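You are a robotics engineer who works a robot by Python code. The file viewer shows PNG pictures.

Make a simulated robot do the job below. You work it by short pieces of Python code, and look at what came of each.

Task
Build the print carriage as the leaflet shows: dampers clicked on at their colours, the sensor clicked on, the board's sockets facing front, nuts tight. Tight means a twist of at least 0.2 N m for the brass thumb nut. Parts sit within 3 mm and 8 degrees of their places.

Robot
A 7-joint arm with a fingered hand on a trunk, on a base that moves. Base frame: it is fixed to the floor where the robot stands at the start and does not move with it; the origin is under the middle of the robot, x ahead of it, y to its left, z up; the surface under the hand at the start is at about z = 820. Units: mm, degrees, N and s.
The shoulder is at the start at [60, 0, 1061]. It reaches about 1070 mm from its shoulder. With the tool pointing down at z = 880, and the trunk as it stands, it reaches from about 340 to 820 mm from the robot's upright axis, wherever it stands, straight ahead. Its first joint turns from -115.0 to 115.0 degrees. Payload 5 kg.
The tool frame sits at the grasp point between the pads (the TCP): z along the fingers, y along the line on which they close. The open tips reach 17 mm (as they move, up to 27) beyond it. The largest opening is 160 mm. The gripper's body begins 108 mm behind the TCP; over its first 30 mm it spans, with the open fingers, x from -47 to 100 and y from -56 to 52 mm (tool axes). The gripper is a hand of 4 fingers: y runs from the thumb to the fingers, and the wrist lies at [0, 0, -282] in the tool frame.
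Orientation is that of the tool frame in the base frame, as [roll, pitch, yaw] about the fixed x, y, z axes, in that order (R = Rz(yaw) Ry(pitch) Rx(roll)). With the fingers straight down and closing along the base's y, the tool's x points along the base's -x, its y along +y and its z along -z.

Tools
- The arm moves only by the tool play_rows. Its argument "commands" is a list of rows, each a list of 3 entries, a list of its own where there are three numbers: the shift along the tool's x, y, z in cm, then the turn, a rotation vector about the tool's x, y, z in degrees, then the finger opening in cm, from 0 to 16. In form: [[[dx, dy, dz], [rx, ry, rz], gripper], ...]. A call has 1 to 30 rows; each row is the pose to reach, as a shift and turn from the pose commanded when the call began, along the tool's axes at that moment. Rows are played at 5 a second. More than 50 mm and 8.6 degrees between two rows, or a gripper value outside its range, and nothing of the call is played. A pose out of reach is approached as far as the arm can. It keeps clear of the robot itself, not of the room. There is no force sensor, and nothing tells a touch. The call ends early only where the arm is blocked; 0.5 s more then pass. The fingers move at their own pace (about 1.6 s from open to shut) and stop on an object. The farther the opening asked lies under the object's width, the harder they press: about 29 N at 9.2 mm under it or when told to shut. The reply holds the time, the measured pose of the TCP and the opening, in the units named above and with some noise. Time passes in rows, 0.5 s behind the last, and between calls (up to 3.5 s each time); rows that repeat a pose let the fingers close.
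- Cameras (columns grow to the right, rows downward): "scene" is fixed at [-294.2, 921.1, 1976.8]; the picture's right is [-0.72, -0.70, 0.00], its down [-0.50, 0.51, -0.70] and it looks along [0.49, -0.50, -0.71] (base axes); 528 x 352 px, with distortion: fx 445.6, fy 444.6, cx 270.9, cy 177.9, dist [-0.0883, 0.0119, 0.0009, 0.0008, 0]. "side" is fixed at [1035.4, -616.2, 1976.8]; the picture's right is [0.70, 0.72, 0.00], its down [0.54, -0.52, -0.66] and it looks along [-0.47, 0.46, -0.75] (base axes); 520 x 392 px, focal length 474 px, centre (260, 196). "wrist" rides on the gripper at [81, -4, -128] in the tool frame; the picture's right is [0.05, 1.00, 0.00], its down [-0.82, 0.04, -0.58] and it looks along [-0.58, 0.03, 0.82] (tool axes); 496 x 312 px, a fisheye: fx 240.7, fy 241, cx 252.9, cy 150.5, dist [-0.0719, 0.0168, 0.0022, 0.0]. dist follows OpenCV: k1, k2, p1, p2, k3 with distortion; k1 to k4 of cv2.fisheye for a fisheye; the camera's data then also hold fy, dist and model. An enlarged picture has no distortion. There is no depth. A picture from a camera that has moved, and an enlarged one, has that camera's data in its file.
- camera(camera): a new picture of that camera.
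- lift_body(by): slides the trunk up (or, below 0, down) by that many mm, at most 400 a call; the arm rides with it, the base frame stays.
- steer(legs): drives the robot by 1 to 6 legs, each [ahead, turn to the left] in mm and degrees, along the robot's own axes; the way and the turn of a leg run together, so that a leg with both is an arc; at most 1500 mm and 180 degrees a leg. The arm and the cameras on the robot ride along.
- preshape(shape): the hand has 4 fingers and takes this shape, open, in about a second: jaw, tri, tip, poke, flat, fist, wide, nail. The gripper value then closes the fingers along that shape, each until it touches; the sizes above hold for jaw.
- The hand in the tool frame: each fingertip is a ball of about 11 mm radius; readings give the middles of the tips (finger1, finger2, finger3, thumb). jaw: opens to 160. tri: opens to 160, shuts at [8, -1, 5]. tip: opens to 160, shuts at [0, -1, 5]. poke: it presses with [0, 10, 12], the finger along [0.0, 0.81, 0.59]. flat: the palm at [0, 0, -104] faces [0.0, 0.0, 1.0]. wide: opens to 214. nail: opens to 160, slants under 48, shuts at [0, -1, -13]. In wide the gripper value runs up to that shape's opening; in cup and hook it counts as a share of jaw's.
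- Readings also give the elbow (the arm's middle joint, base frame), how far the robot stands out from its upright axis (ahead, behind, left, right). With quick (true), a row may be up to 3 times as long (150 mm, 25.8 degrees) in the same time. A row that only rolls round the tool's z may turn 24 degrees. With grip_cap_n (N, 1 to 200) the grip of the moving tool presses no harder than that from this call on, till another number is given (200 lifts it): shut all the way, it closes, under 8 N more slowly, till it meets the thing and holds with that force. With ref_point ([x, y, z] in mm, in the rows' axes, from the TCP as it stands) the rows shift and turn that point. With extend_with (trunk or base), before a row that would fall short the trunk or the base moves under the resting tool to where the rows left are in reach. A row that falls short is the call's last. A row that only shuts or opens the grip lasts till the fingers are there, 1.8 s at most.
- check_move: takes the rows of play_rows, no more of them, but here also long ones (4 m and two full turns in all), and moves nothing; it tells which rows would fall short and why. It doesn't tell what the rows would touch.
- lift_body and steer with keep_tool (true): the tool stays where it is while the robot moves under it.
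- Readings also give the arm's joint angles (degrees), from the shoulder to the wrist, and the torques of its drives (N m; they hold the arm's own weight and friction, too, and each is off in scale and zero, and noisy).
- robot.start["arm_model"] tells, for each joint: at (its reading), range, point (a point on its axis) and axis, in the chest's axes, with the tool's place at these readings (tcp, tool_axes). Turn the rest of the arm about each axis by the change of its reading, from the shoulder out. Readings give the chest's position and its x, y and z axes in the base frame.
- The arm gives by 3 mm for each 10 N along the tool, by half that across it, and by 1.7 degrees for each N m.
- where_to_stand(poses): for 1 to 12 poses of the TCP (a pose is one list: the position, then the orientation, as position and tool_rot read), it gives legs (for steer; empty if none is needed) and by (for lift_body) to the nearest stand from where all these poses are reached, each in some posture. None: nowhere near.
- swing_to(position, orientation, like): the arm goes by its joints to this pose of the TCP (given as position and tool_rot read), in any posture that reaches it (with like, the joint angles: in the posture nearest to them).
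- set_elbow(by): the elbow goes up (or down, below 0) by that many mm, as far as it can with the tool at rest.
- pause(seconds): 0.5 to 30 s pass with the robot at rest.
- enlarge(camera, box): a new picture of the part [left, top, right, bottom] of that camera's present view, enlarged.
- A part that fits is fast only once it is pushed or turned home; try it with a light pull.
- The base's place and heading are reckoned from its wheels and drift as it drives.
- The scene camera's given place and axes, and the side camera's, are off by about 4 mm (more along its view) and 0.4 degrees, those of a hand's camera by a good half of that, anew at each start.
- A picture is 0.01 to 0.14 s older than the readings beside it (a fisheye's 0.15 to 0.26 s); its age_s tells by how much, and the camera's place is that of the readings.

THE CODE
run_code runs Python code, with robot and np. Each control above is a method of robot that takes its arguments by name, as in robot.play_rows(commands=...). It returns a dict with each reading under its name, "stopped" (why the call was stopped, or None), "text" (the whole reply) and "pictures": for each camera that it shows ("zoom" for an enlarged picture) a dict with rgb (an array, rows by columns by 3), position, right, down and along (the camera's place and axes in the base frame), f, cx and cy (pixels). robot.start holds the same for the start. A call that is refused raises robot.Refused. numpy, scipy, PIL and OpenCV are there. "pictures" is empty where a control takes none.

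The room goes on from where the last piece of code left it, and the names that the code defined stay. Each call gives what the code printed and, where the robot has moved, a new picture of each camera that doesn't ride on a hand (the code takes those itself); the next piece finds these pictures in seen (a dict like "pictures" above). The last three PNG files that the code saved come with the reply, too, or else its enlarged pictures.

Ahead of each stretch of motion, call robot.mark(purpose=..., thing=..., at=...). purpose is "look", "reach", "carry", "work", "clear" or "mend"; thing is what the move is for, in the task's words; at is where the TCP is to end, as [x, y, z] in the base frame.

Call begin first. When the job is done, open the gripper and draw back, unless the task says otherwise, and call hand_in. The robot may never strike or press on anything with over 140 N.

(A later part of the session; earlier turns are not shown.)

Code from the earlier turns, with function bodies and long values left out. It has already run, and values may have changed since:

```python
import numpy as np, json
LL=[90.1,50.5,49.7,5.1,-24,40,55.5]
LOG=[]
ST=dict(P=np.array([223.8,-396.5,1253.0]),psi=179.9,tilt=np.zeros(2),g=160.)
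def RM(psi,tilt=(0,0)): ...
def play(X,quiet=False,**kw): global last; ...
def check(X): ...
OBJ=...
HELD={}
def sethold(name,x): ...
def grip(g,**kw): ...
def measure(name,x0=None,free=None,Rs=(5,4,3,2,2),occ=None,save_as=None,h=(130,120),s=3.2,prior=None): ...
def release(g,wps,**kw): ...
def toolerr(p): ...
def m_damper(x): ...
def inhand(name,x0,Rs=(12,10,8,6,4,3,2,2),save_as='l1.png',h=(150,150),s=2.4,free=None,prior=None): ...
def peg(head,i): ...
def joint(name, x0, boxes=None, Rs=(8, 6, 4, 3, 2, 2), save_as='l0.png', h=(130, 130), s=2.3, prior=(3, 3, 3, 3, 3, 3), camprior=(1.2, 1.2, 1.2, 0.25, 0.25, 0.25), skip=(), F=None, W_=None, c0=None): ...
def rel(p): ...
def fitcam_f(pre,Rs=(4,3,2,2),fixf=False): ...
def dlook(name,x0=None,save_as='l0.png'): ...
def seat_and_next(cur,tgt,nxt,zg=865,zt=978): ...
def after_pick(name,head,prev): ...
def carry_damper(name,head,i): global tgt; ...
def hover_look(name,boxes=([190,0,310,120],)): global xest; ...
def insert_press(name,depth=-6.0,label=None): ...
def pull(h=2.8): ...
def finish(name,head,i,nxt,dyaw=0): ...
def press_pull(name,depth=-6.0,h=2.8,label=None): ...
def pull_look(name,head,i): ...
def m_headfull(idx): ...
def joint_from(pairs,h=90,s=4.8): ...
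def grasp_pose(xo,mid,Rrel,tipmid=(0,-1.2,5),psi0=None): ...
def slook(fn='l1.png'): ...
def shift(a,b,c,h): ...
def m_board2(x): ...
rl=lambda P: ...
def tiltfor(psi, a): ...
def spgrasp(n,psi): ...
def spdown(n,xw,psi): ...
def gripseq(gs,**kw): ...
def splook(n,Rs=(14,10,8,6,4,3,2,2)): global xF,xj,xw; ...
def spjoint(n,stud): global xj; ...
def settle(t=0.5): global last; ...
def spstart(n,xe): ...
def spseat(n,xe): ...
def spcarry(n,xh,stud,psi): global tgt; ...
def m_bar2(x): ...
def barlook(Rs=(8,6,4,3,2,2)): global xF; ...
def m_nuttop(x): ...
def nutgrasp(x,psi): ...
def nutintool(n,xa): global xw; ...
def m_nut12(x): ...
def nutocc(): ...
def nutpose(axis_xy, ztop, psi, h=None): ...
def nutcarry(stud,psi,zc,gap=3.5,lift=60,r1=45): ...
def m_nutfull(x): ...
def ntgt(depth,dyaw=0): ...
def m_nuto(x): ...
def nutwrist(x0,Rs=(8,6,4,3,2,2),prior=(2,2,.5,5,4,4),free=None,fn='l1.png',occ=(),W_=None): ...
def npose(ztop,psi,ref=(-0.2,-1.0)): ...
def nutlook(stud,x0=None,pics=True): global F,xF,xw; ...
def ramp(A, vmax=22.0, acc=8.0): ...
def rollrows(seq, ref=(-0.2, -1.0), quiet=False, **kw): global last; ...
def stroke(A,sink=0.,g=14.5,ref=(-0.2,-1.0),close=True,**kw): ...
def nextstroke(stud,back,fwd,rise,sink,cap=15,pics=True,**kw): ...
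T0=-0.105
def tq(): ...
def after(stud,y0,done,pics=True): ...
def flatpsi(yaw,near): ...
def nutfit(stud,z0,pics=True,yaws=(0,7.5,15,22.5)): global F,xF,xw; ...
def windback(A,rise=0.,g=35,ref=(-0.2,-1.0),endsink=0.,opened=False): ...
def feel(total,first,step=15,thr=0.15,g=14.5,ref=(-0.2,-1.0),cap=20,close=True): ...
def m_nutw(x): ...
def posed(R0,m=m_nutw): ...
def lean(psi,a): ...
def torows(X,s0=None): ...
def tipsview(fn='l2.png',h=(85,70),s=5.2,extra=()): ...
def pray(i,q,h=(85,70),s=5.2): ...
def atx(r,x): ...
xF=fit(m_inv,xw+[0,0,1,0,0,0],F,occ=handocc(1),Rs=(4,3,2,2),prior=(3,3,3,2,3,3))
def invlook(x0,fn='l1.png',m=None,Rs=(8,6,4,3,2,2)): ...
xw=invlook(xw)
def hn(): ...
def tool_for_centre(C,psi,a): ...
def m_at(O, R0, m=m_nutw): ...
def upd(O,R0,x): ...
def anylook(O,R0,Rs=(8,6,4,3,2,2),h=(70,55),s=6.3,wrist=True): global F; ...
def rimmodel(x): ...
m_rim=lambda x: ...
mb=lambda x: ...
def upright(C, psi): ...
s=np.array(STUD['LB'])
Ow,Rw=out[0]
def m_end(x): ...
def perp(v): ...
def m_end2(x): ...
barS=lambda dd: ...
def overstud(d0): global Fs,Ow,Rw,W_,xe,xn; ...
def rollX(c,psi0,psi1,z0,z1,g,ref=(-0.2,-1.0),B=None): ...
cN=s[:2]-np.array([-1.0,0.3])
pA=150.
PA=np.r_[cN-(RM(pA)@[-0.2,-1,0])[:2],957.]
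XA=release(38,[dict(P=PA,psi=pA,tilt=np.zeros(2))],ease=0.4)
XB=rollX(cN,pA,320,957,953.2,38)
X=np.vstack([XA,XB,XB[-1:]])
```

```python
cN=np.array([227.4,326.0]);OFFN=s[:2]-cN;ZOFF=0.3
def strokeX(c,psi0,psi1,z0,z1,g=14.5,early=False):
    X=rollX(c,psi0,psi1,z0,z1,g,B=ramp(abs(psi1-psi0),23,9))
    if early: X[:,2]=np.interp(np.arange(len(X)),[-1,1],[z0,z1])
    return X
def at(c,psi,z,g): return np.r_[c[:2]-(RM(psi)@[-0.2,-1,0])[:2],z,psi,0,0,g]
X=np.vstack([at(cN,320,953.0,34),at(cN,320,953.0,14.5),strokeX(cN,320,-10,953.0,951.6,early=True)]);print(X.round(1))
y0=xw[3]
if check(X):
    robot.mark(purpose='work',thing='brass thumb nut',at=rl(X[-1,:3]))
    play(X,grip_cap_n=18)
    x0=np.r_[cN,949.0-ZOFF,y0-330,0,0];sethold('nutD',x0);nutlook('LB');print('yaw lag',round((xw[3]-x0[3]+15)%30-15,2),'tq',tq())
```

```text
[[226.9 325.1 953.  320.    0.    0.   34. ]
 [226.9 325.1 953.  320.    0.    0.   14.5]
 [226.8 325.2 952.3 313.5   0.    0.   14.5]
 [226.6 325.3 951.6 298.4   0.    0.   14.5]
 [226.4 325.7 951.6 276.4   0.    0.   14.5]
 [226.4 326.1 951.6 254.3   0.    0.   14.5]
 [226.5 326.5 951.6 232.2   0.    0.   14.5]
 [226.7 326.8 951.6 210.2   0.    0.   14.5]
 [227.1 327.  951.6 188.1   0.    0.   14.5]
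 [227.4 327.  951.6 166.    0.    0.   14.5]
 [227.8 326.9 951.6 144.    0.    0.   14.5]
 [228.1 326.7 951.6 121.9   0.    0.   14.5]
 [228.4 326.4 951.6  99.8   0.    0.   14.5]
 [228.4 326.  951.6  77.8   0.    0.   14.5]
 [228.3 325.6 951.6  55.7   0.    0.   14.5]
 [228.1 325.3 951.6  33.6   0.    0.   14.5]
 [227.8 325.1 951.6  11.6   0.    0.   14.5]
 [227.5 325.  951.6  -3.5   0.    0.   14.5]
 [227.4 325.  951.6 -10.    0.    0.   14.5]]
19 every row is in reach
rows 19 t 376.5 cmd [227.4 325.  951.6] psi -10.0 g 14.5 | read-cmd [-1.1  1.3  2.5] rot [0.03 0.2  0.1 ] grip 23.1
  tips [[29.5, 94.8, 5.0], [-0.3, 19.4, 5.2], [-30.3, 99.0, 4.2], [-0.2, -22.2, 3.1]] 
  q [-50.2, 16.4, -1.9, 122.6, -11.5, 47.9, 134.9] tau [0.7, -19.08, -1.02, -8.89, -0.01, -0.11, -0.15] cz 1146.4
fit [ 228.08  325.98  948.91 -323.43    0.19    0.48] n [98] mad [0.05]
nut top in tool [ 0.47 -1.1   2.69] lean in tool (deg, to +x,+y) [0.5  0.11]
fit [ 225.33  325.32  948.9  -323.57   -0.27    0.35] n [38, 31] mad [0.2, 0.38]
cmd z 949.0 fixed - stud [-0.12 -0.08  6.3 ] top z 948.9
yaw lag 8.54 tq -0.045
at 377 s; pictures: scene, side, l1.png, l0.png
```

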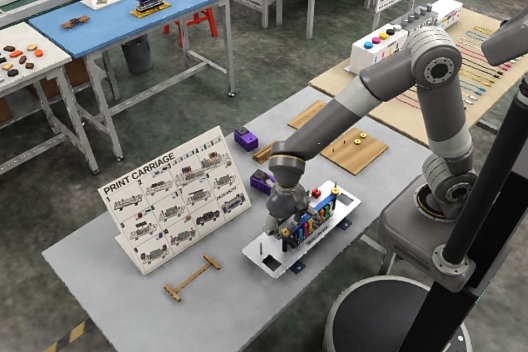

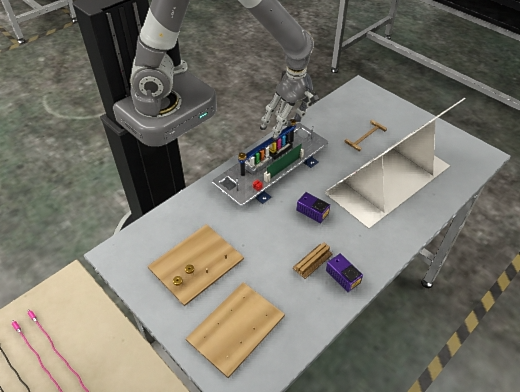

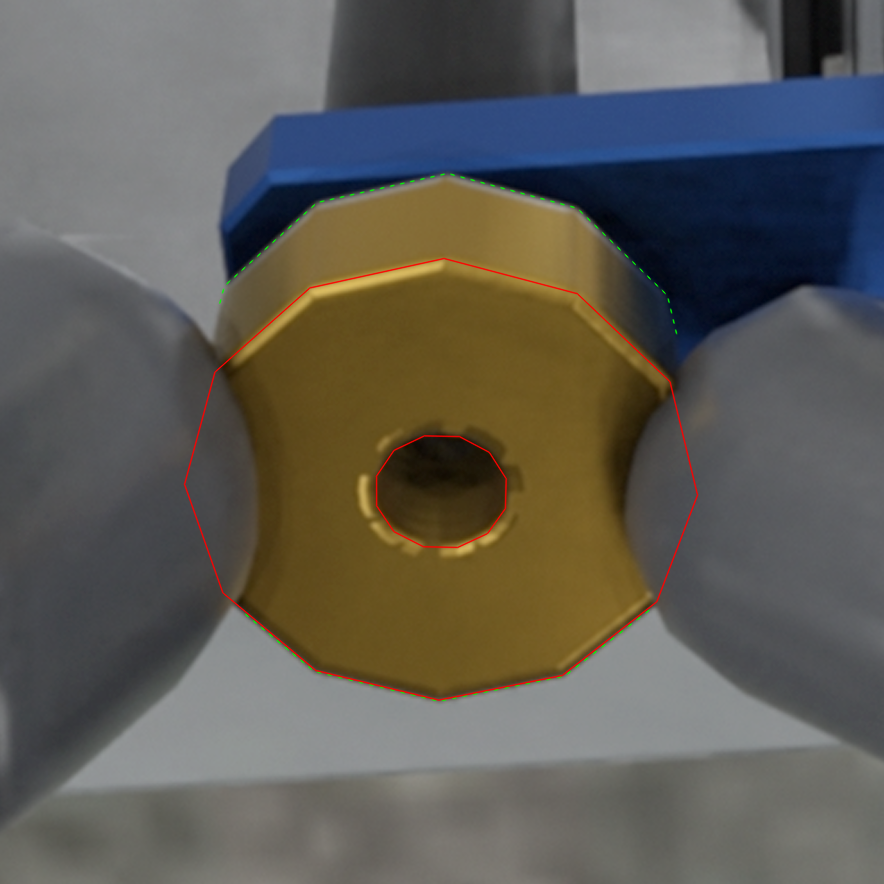

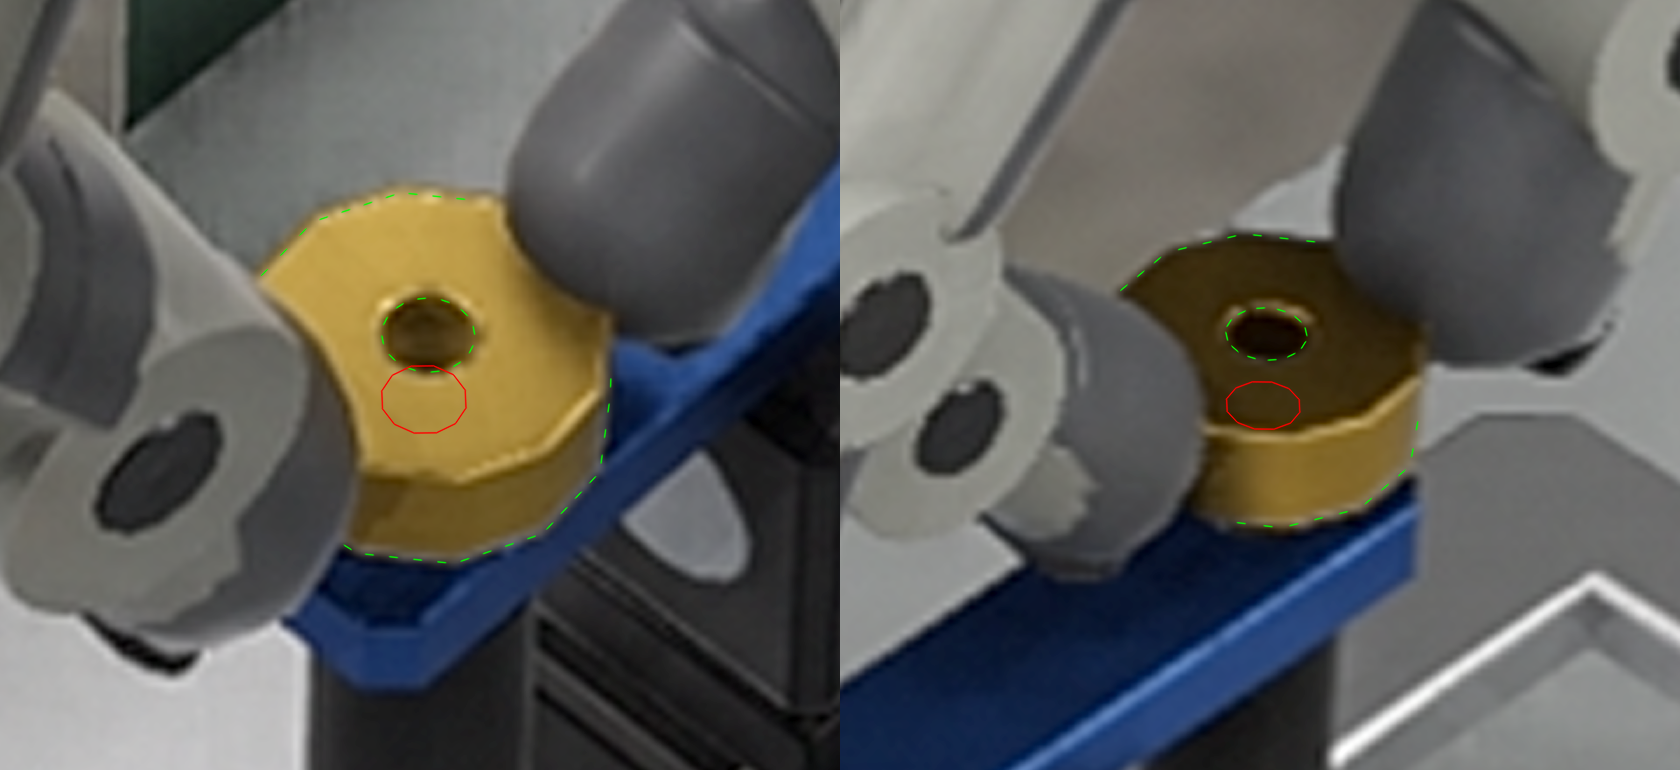

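```python
cN=np.array([227.8,326.0]);OFFN=s[:2]-cN;ZOFF=0.1
def cycle(stud,p0,p1,zg,ze,zb=None,g=36,cap=18,pics=True,look=True):
    # open, wind back to p0 (at height zb), grip at zg, turn clockwise to p1, ending at ze
    y0=xw[3];zt=xF[2]
    Xb=rollX(cN,ST['psi'],p0,ST['P'][2],zg,g)
    if zb is not None:
        n=len(Xb);Xb[:,2]=np.interp(np.arange(n),[-1,0.5,n-3,n-1],[ST['P'][2],zb,zb,zg])
    Xa=np.vstack([np.r_[ST['P'],ST['psi'],0,0,g],Xb]);play(Xa,quiet=True)
    Xs=np.vstack([at(cN,p0,zg,14.5),strokeX(cN,p0,p1,zg,ze)]);Xs[0,:3]=ST['P'];play(Xs,grip_cap_n=cap)
    if look:
        x0=np.r_[cN,zt-(p0-p1)/360-ZOFF,y0-(p0-p1),0,0];sethold(HELD['name'],x0);nutlook(stud,pics=pics);print('yaw lag',round((xw[3]-x0[3]+15)%30-15,2),'tq',round(tq(),2))
robot.mark(purpose='work',thing='brass thumb nut',at=rl(ST['P']))
cycle('LB',320,-28,952.2,951.5,zb=953,pics=False)
if abs(xF[2]-947.93)<0.4 and abs(tq())<0.12: cycle('LB',320,-28,951.9,951.4,zb=953)
```

```text
rows 19 t 386.3 cmd [227.5 325.  951.5] psi -28.0 g 14.5 | read-cmd [-1.7  0.8  2.5] rot [ 0.09 -0.05 -0.2 ] grip 22.5
  tips [[31.2, 106.6, -1.4], [0.3, 18.0, 5.8], [-30.0, 95.1, 3.6], [0.0, -22.5, 3.5]] 
  q [-53.6, 16.3, -5.6, 122.9, -9.9, 47.5, 152.1] tau [0.66, -17.61, -1.29, -8.29, 0.09, -0.31, -0.23] cz 1146.4
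fit [ 228.79  326.06  947.89 -684.87    0.62    0.29] n [94] mad [0.04]
nut top in tool [ 0.64 -1.52  3.61] lean in tool (deg, to +x,+y) [0.54 0.41]
fit [ 225.34  325.39  947.82 -685.05    0.11    0.4 ] n [41, 34] mad [0.26, 0.38]
cmd z 947.93 fixed - stud [-0.11 -0.01  5.22] top z 947.82
yaw lag -13.44 tq -0.12
at 386 s; pictures: scene, side, 940_zoom.png, 941_zoom.png, 942_zoom.png
```

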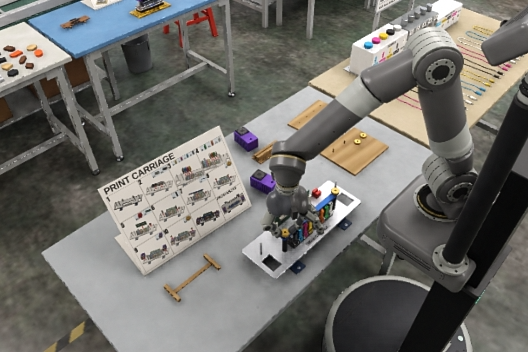

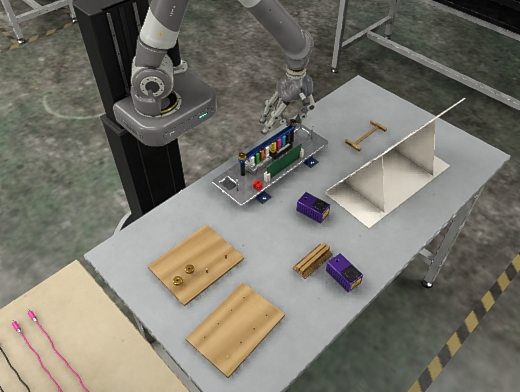

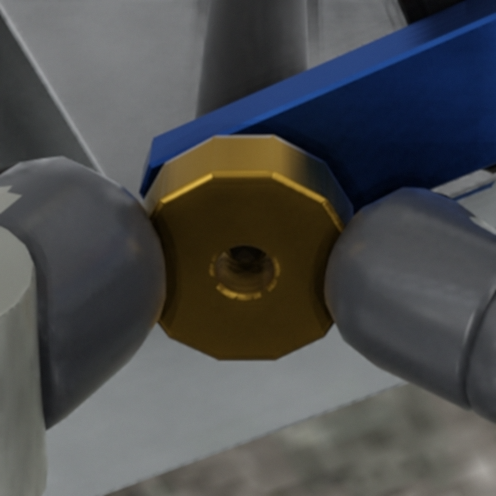

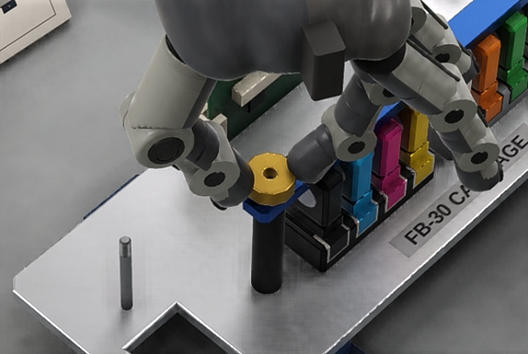

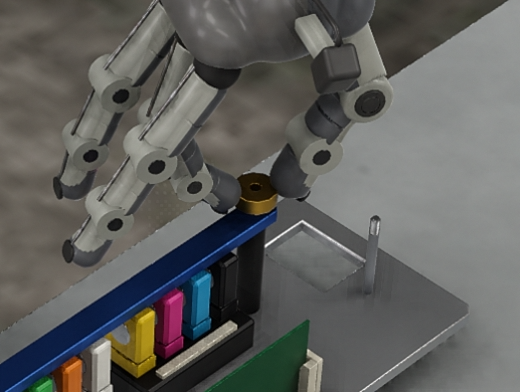

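```python
cN=np.array([228.1,326.05]);OFFN=s[:2]-cN
cycle('LB',320,-28,951.9,951.4,zb=953,pics=False)
if abs(xF[2]-946.85)<0.45 and tq()<0.1: cycle('LB',320,-10,951.5,951.2,zb=953)
```

```text
rows 19 t 396.5 cmd [227.8 325.1 951.4] psi -28.0 g 14.5 | read-cmd [-1.1  0.9  2.7] rot [-0.   0.  -0.5] grip 22.1
  tips [[30.0, 102.1, 2.3], [-0.4, 18.6, 4.9], [-29.9, 105.9, 0.3], [-0.5, -21.7, 3.0]] 
  q [-53.8, 16.5, -5.9, 122.7, -9.8, 47.6, 152.0] tau [0.71, -18.71, -1.02, -10.81, -0.14, -0.75, -0.08] cz 1146.5
fit [  228.11   326.26   947.09 -1035.24     1.08     0.53] n [94] mad [0.05]
nut top in tool [-0.29 -1.19  4.31] lean in tool (deg, to +x,+y) [0.98 0.7 ]
fit [  225.4    325.32   946.96 -1035.3     -0.07     0.26] n [39, 33] mad [0.21, 0.4]
cmd z 946.85 fixed - stud [-0.05 -0.08  4.36] top z 946.96
yaw lag -2.37 tq 0.02
rows 18 t 406.2 cmd [228.1 325.  951.2] psi -10.0 g 14.5 | read-cmd [-1.2 -0.2  5.7] rot [ 0.12  0.08 -0.4 ] grip 19.6
  tips [[29.9, 95.5, 3.7], [-0.3, 13.8, 2.8], [-29.6, 95.8, 4.0], [-0.1, -14.0, -0.5]] 
  q [-51.3, 16.0, -3.2, 122.7, -11.1, 48.1, 134.9] tau [0.24, -15.32, -0.37, -8.48, -0.07, -1.29, -0.01] cz 1145.5
fit [  228.4    325.97   945.92 -1389.23    17.52   -40.37] n [34] mad [0.19]
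nut top in tool [ 0.11 -0.97  5.28] lean in tool (deg, to +x,+y) [-33.21  21.95]
fit [  225.36   325.42   945.89 -1389.48     2.59     0.33] n [21, 13] mad [0.31, 0.28]
cmd z 946.04 fixed - stud [-0.09  0.02  3.29] top z 945.89
yaw lag 6.0 tq 0.1
at 406 s; pictures: scene, side, l1.png, l0.png
```

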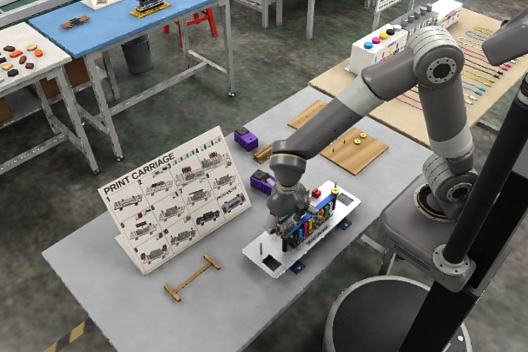

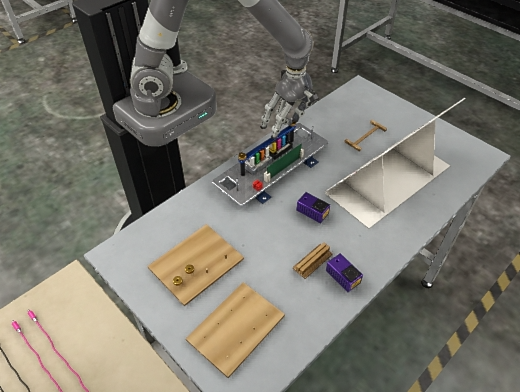

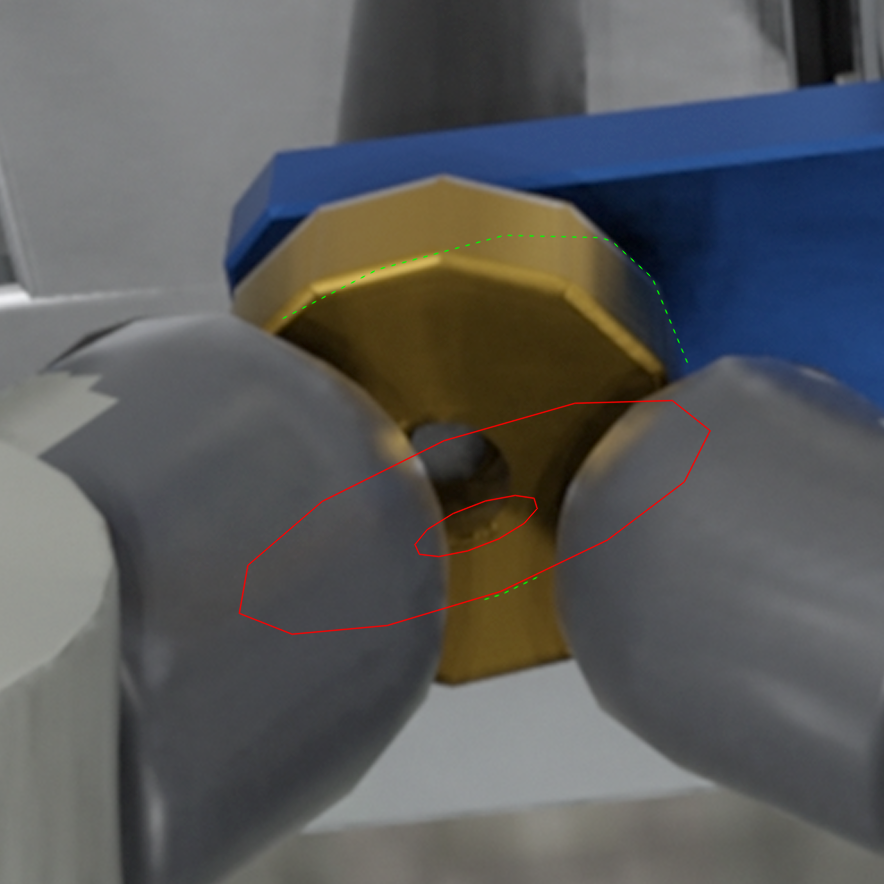

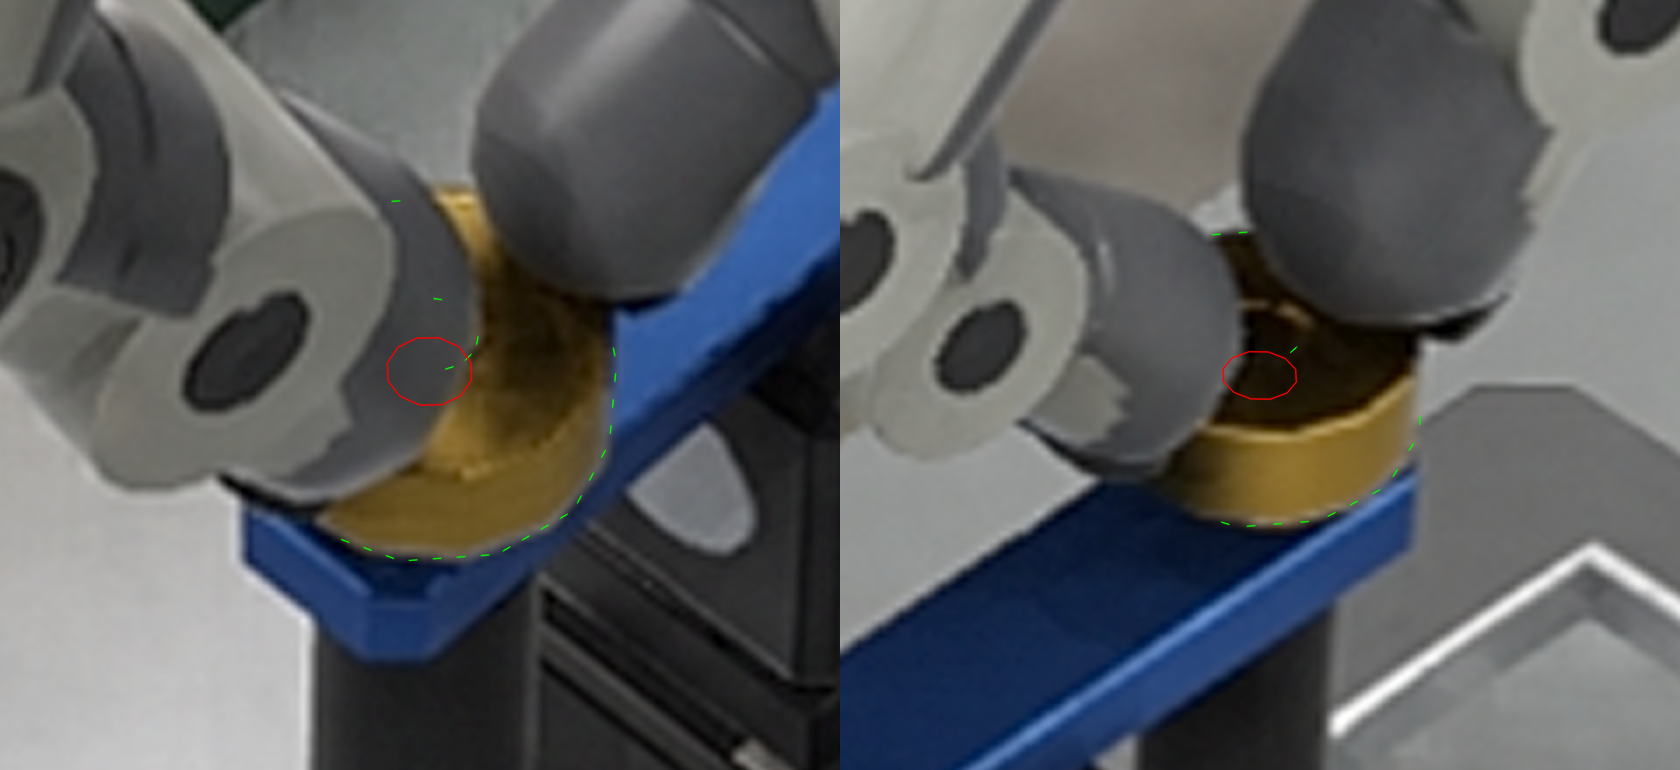

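```python
def lowgrip(p0,zg,zb,g=36):
    Xb=rollX(cN,ST['psi'],p0,ST['P'][2],zg,g);n=len(Xb)
    if zb is not None:
        Xb[:,2]=np.interp(np.arange(n),[-1,0.5,n-2,n-1],[ST['P'][2],zb,zb,(zb+zg)/2]);Xb=np.vstack([Xb,at(cN,p0,zg,g)])
    play(np.vstack([np.r_[ST['P'],ST['psi'],0,0,g],Xb]))
lowgrip(138,948.5,953)
nutfit('LB',945.9)
```

```text
Traceback (most recent call last):
  File "code228", line 7, in <module>
    lowgrip(138,948.5,953)
    ~~~~~~~^^^^^^^^^^^^^^^
  File "code228", line 6, in lowgrip
    play(np.vstack([np.r_[ST['P'],ST['psi'],0,0,g],Xb]))
    ~~~~^^^^^^^^^^^^^^^^^^^^^^^^^^^^^^^^^^^^^^^^^^^^^^^^
  File "code24", line 42, in play
    Y=X[i:i+30];r=robot.play_rows(commands=torows(Y),**kw);last=r
                  ~~~~~~~~~~~~~~~^^^^^^^^^^^^^^^^^^^^^^^^^
Refused: row 9 steps farther than a row can; nothing moved
at 406 s; pictures: scene, side
```

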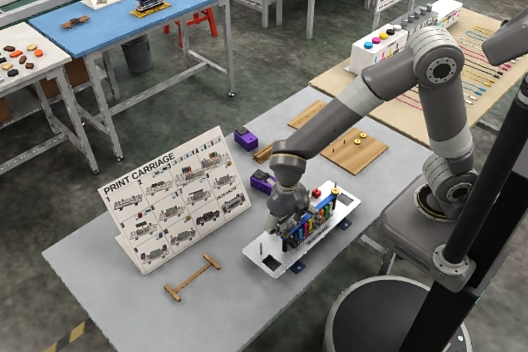

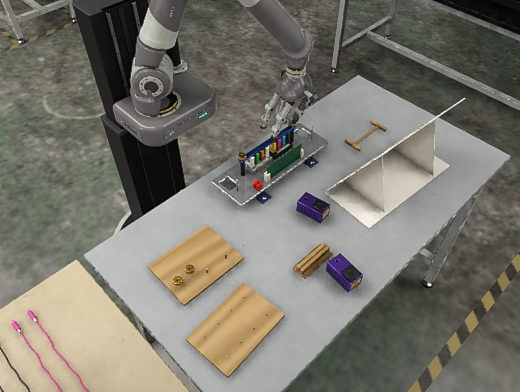

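```python
def lowgrip(p0,zg,zb,g=36):
    Xb=rollX(cN,ST['psi'],p0,ST['P'][2],zg,g);n=len(Xb)
    if zb is not None:
        k=int(np.ceil((zb-zg)/1.4));Xb[:,2]=np.interp(np.arange(n),[-1,0.5,n-1-k,n-1],[ST['P'][2],zb,zb,zg])
    X=np.vstack([np.r_[ST['P'],ST['psi'],0,0,g],Xb,Xb[-1:]]);print(X[:,2:4].round(1).tolist());play(X)
lowgrip(138,948.5,952.6)
nutfit('LB',945.9)
```

```text
[[951.2, -10.0], [952.1, -1.2], [952.6, 19.2], [952.6, 41.6], [952.6, 64.0], [952.6, 86.4], [951.2, 108.8], [949.9, 129.2], [948.5, 138.0], [948.5, 138.0]]
rows 10 t 409.0 cmd [228.6 326.9 948.5] psi 138.0 g 36.0 | read-cmd [-1.5  1.2  1.3] rot [-0.   0.   0.3] grip 36.9
  tips [[30.4, 124.5, -14.8], [-0.1, 29.1, 6.1], [-30.6, 124.0, -13.8], [0.1, -31.5, 4.3]] 
  q [-27.9, 18.3, 23.2, 122.4, -23.3, 47.9, -2.7] tau [-0.05, -17.98, 0.61, -9.02, 0.06, -0.07, -0.06] cz 1145.7
fit [226.53 325.8  946.78   8.96  -1.5    0.11] n [155] mad [0.12]
nut top in tool [ 0.79 -2.24  1.72] lean in tool (deg, to +x,+y) [0.92 1.18]
fit [225.38 325.45 946.02   8.74   0.02   0.21] n [60, 50] mad [0.29, 0.35]
yaw mod 30 9.0 fixed - stud [-0.07  0.05  3.42] top z 946.02
at 409 s; pictures: scene, side, l1.png, l0.png
```

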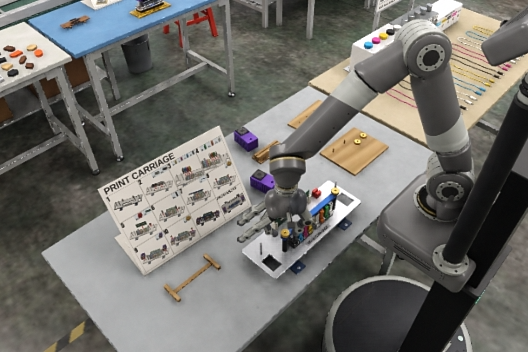

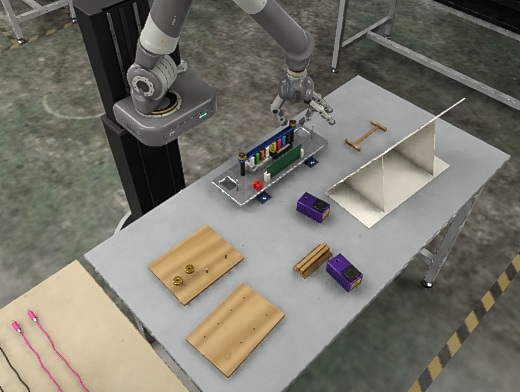

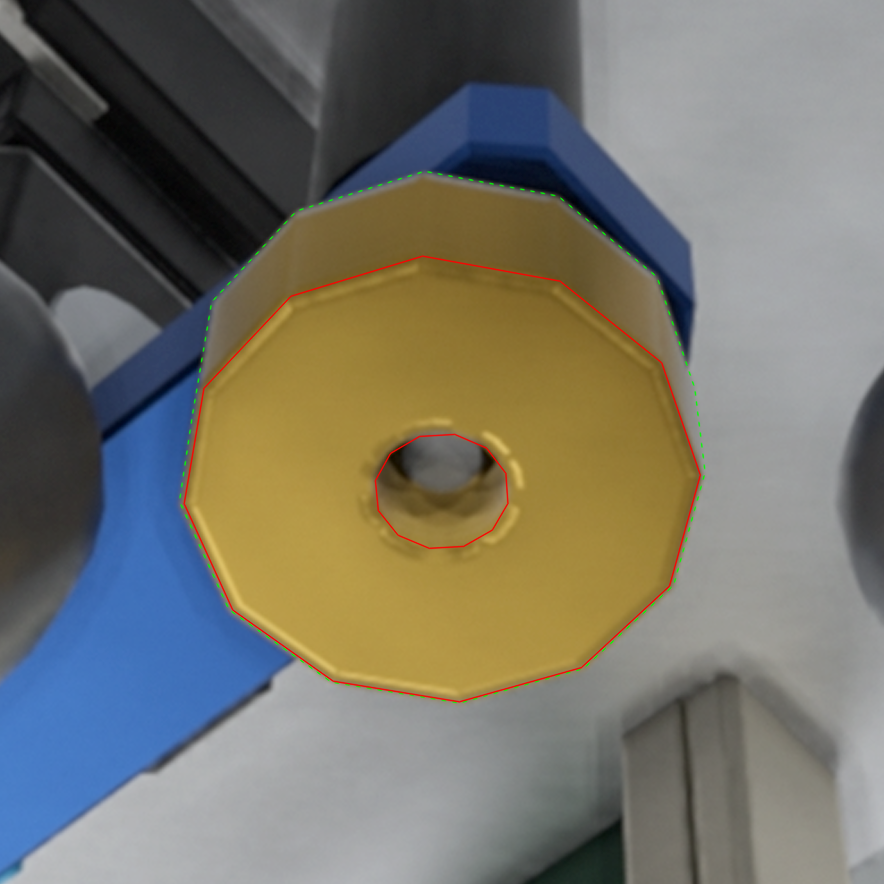

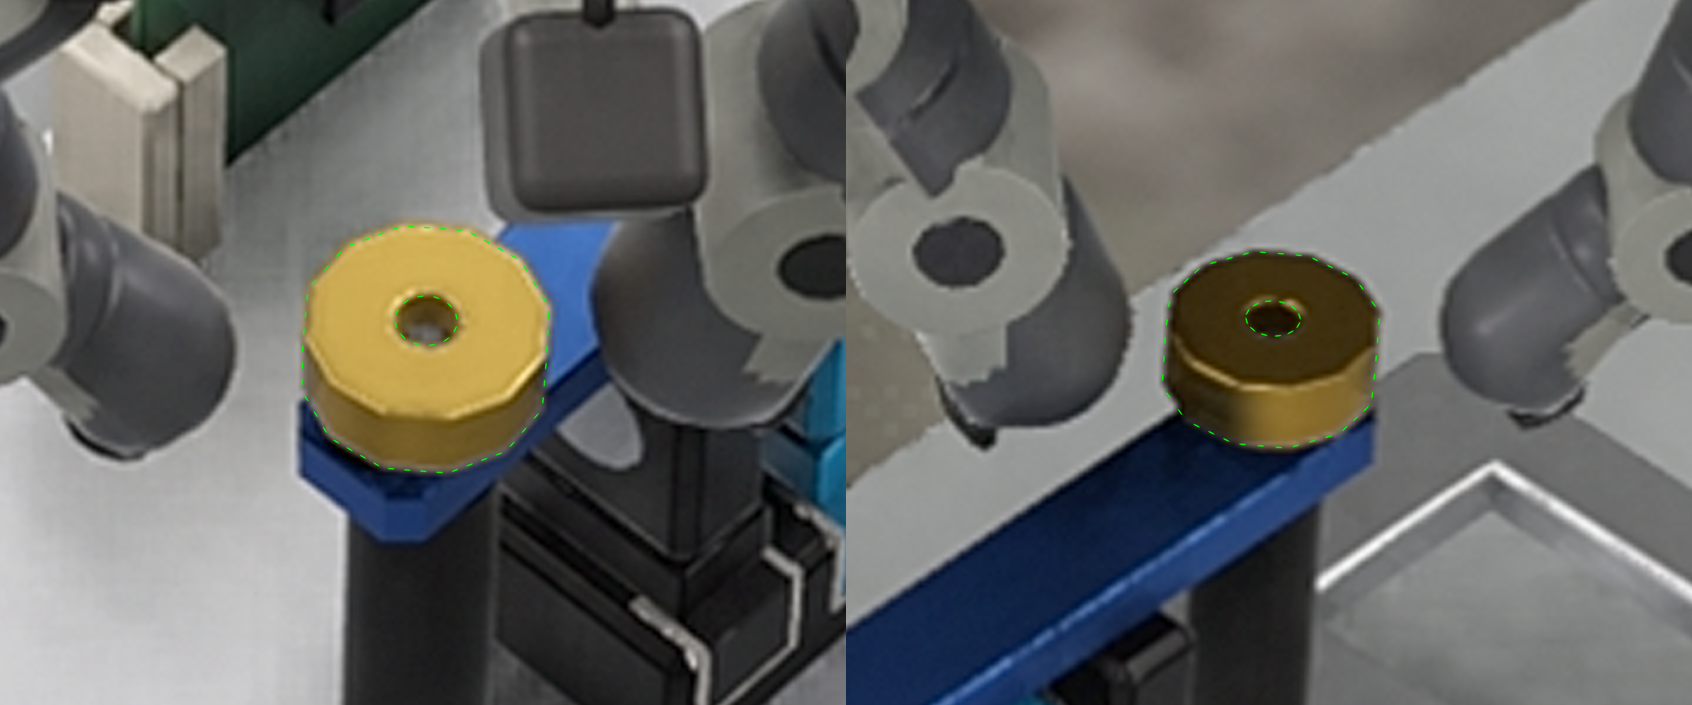

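```python
cN=np.array([227.1,325.9]);OFFN=s[:2]-cN;ZOFF=-0.3
def pr():
    e=np.array(last['position'])-ST['P'];print('psi',round(ST['psi']),'tq',round(tq(),2),'tau5,6',last['joint torques'][4:6],last['fingertips'][1],last['fingertips'][3],'d',e.round(1));return e
X=np.vstack([at(cN,138,949.0,33),at(cN,138,949.0,14.5),strokeX(cN,138,48,949.0,948.8)])
play(X,grip_cap_n=200,quiet=True);e=pr()
if tq()<0.15 and np.hypot(*e[:2])<3.2:
    lowgrip(138,948.8,None)
    play(np.vstack([at(cN,138,948.8,14.5),strokeX(cN,138,93,948.8,948.7)]),quiet=True);pr()
```

```text
psi 48 tq 0.03 tau5,6 [-0.18, -0.37] [0.5, 17.8, 5.1] [0.1, -22.4, 3.4] d [-1.2  1.1  1.4]
[[948.8, 48.0], [948.8, 55.6], [948.8, 73.5], [948.8, 93.0], [948.8, 112.5], [948.8, 130.4], [948.8, 138.0], [948.8, 138.0]]
rows 8 t 414.3 cmd [227.6 326.8 948.8] psi 138.0 g 36.0 | read-cmd [-1.1  0.9  0.2] rot [-0.06 -0.22  0.4 ] grip 35.4
  tips [[29.8, 125.1, -16.0], [-0.6, 29.0, 7.3], [-30.4, 125.0, -14.5], [0.0, -31.6, 4.5]] 
  q [-28.3, 18.2, 22.9, 122.5, -23.4, 47.8, -2.7] tau [0.1, -17.76, 0.86, -8.71, -0.06, -0.2, -0.05] cz 1145.7
psi 93 tq 0.01 tau5,6 [0.15, -0.43] [-0.1, 18.2, 5.8] [0.3, -21.0, 3.5] d [-1.9  0.6  0.2]
at 416 s; pictures: scene, side
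```

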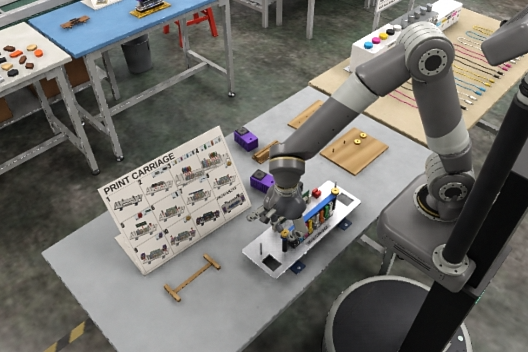

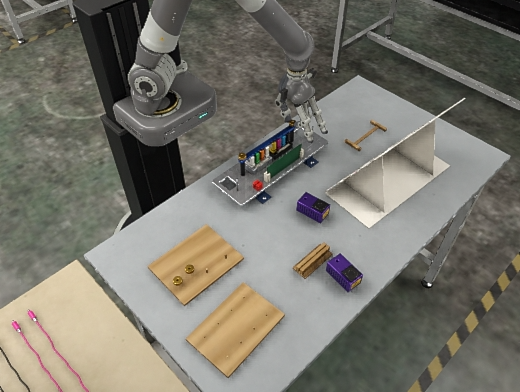

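```python
def turnto(p1,dz=0.):
    play(strokeX(cN,ST['psi'],p1,ST['P'][2],ST['P'][2]+dz),quiet=True);e=pr();return np.hypot(*e[:2])<3.4
def tighten(pend,step=22,fine=13,thr=0.33):
    ok=True
    while ok and tq()<thr and ST['psi']>pend+1:
        ok=turnto(max(pend,ST['psi']-(step if tq()<0.12 else fine)))
    return ok
ok=tighten(48,step=23)
if ok and tq()<0.33:
    lowgrip(138,948.7,None)
    play(np.vstack([at(cN,138,948.7,14.5),strokeX(cN,138,118,948.7,948.7)]),quiet=True);pr()
    ok=tighten(48,step=20)
x0=np.r_[cN,945.5-ZOFF,0,0,0];nutfit('LB',945.5)
```

```text
psi 70 tq 0.04 tau5,6 [-0.02, -0.35] [-0.1, 18.2, 5.8] [0.3, -21.0, 3.5] d [-2.   0.7  0.3]
psi 48 tq 0.21 tau5,6 [-0.15, -0.2] [-0.1, 18.2, 5.8] [0.3, -21.0, 3.5] d [-1.9  0.9  0.4]
[[948.7, 48.0], [948.7, 55.6], [948.7, 73.5], [948.7, 93.0], [948.7, 112.5], [948.7, 130.4], [948.7, 138.0], [948.7, 138.0]]
rows 8 t 420.9 cmd [227.6 326.8 948.7] psi 138.0 g 36.0 | read-cmd [-0.5  0.4  0.9] rot [-0.06 -0.22  0.3 ] grip 36.4
  tips [[29.9, 124.3, -15.6], [-0.1, 29.0, 5.6], [-30.0, 124.7, -15.0], [0.1, -30.9, 4.3]] 
  q [-28.5, 18.0, 22.6, 122.8, -22.9, 47.5, -2.7] tau [0.7, -18.71, 1.14, -8.37, -0.05, -0.23, -0.11] cz 1145.7
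psi 118 tq 0.23 tau5,6 [0.18, -0.28] [0.0, 19.4, 5.2] [0.4, -21.0, 3.4] d [-0.5  0.6  0.8]
psi 105 tq 0.34 tau5,6 [0.27, -0.24] [0.0, 19.4, 5.2] [0.4, -21.0, 3.4] d [-0.6  0.6  0.9]
fit [226.69 326.52 946.25  18.86  -0.18  -0.06] n [93] mad [0.07]
nut top in tool [ 0.5  -1.23  2.45] lean in tool (deg, to +x,+y) [ 0.19 -0.02]
fit [225.43 325.35 945.57  18.69   0.15  -0.1 ] n [40, 32] mad [0.22, 0.42]
yaw mod 30 18.9 fixed - stud [-0.02 -0.05  2.97] top z 945.57
at 424 s; pictures: scene, side, l1.png, l0.png
```

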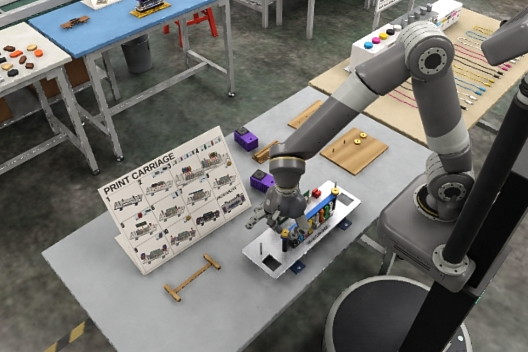

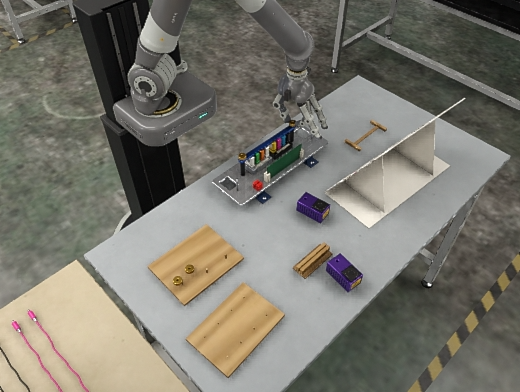

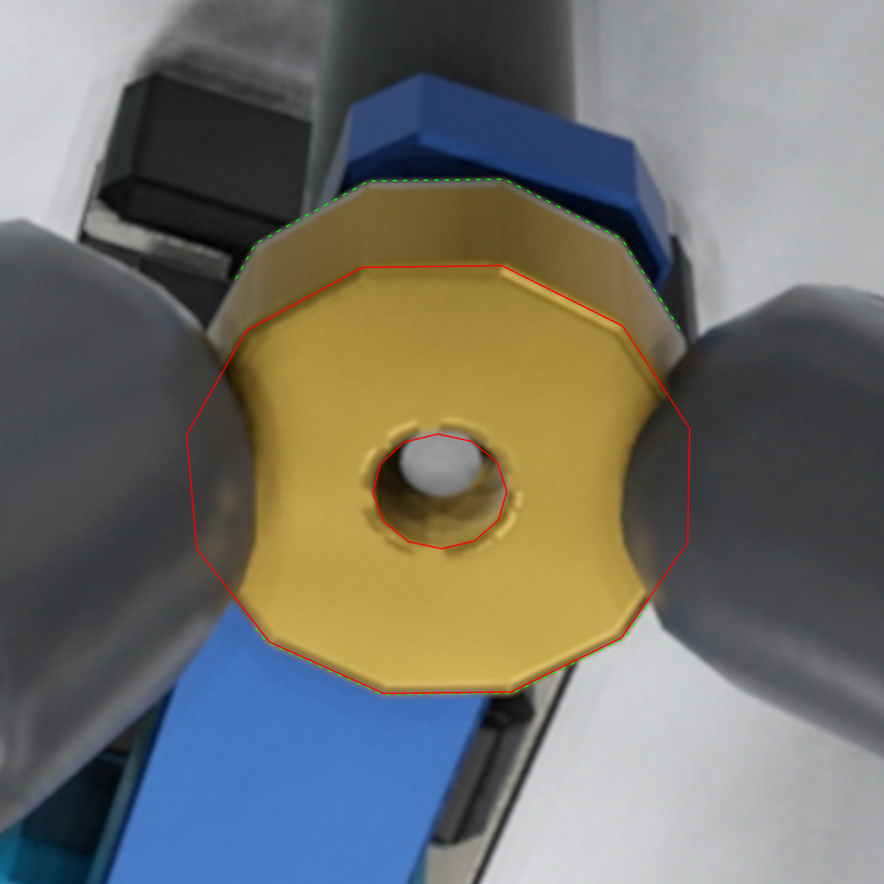

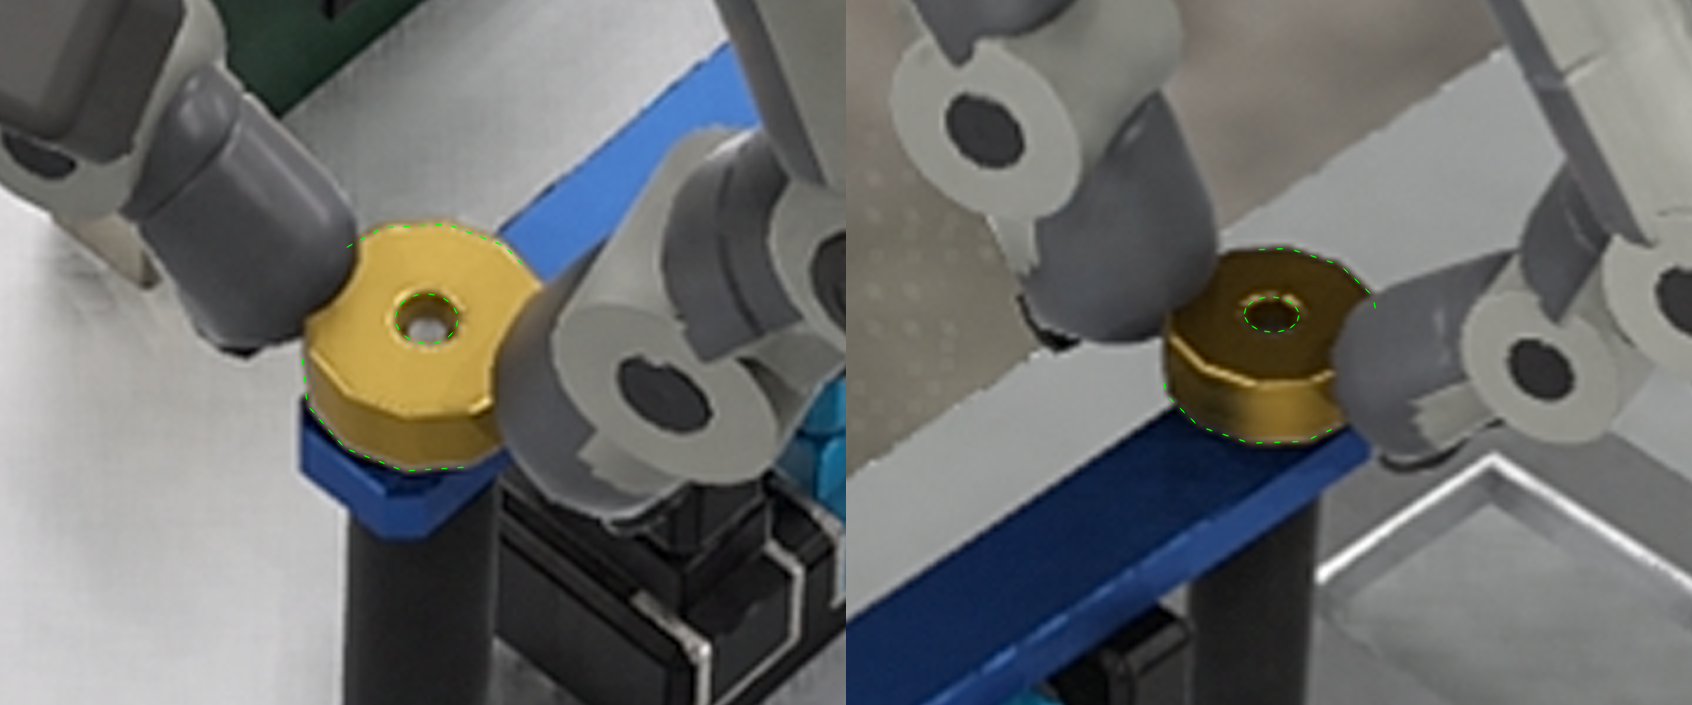

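```python
def tqs(n=6):
    v=[robot.camera(camera='wrist').get('joint torques',[np.nan]*7)[6]-T0 for _ in range(n)];print(np.round(v,2),'mean',round(np.mean(v),3));return np.mean(v)
tqs()
OBJ['nutD']=(m_nutfull,np.r_[s[:2],945.55,18.8,0,0])
xl1=measure('lamp1',save_as='l0.png',free=[0,1,3],h=(130,110),s=3.3);xl2=measure('lamp2',save_as='l1.png',free=[0,1,3],h=(130,110),s=3.3)
print(OBJ['lamp1'][1],OBJ['lamp2'][1],LL)
```

```text
[nan nan nan nan nan nan] mean nan
fit [474.79 159.7  821.7  189.46   0.     0.  ] n [152, 293] mad [0.34, 0.16]
fit [691.72  44.36 821.7  173.53   0.     0.  ] n [192, 333] mad [0.14, 0.2]
[474.9094781  159.64171368 821.7        189.77807253   0.           0.        ] [691.66370447  44.50785337 821.7        173.59379404   0.           0.        ] [90.1, 50.5, 49.7, 5.1, -24, 40, 55.5]
at 424 s; pictures: l0.png, l1.png
```

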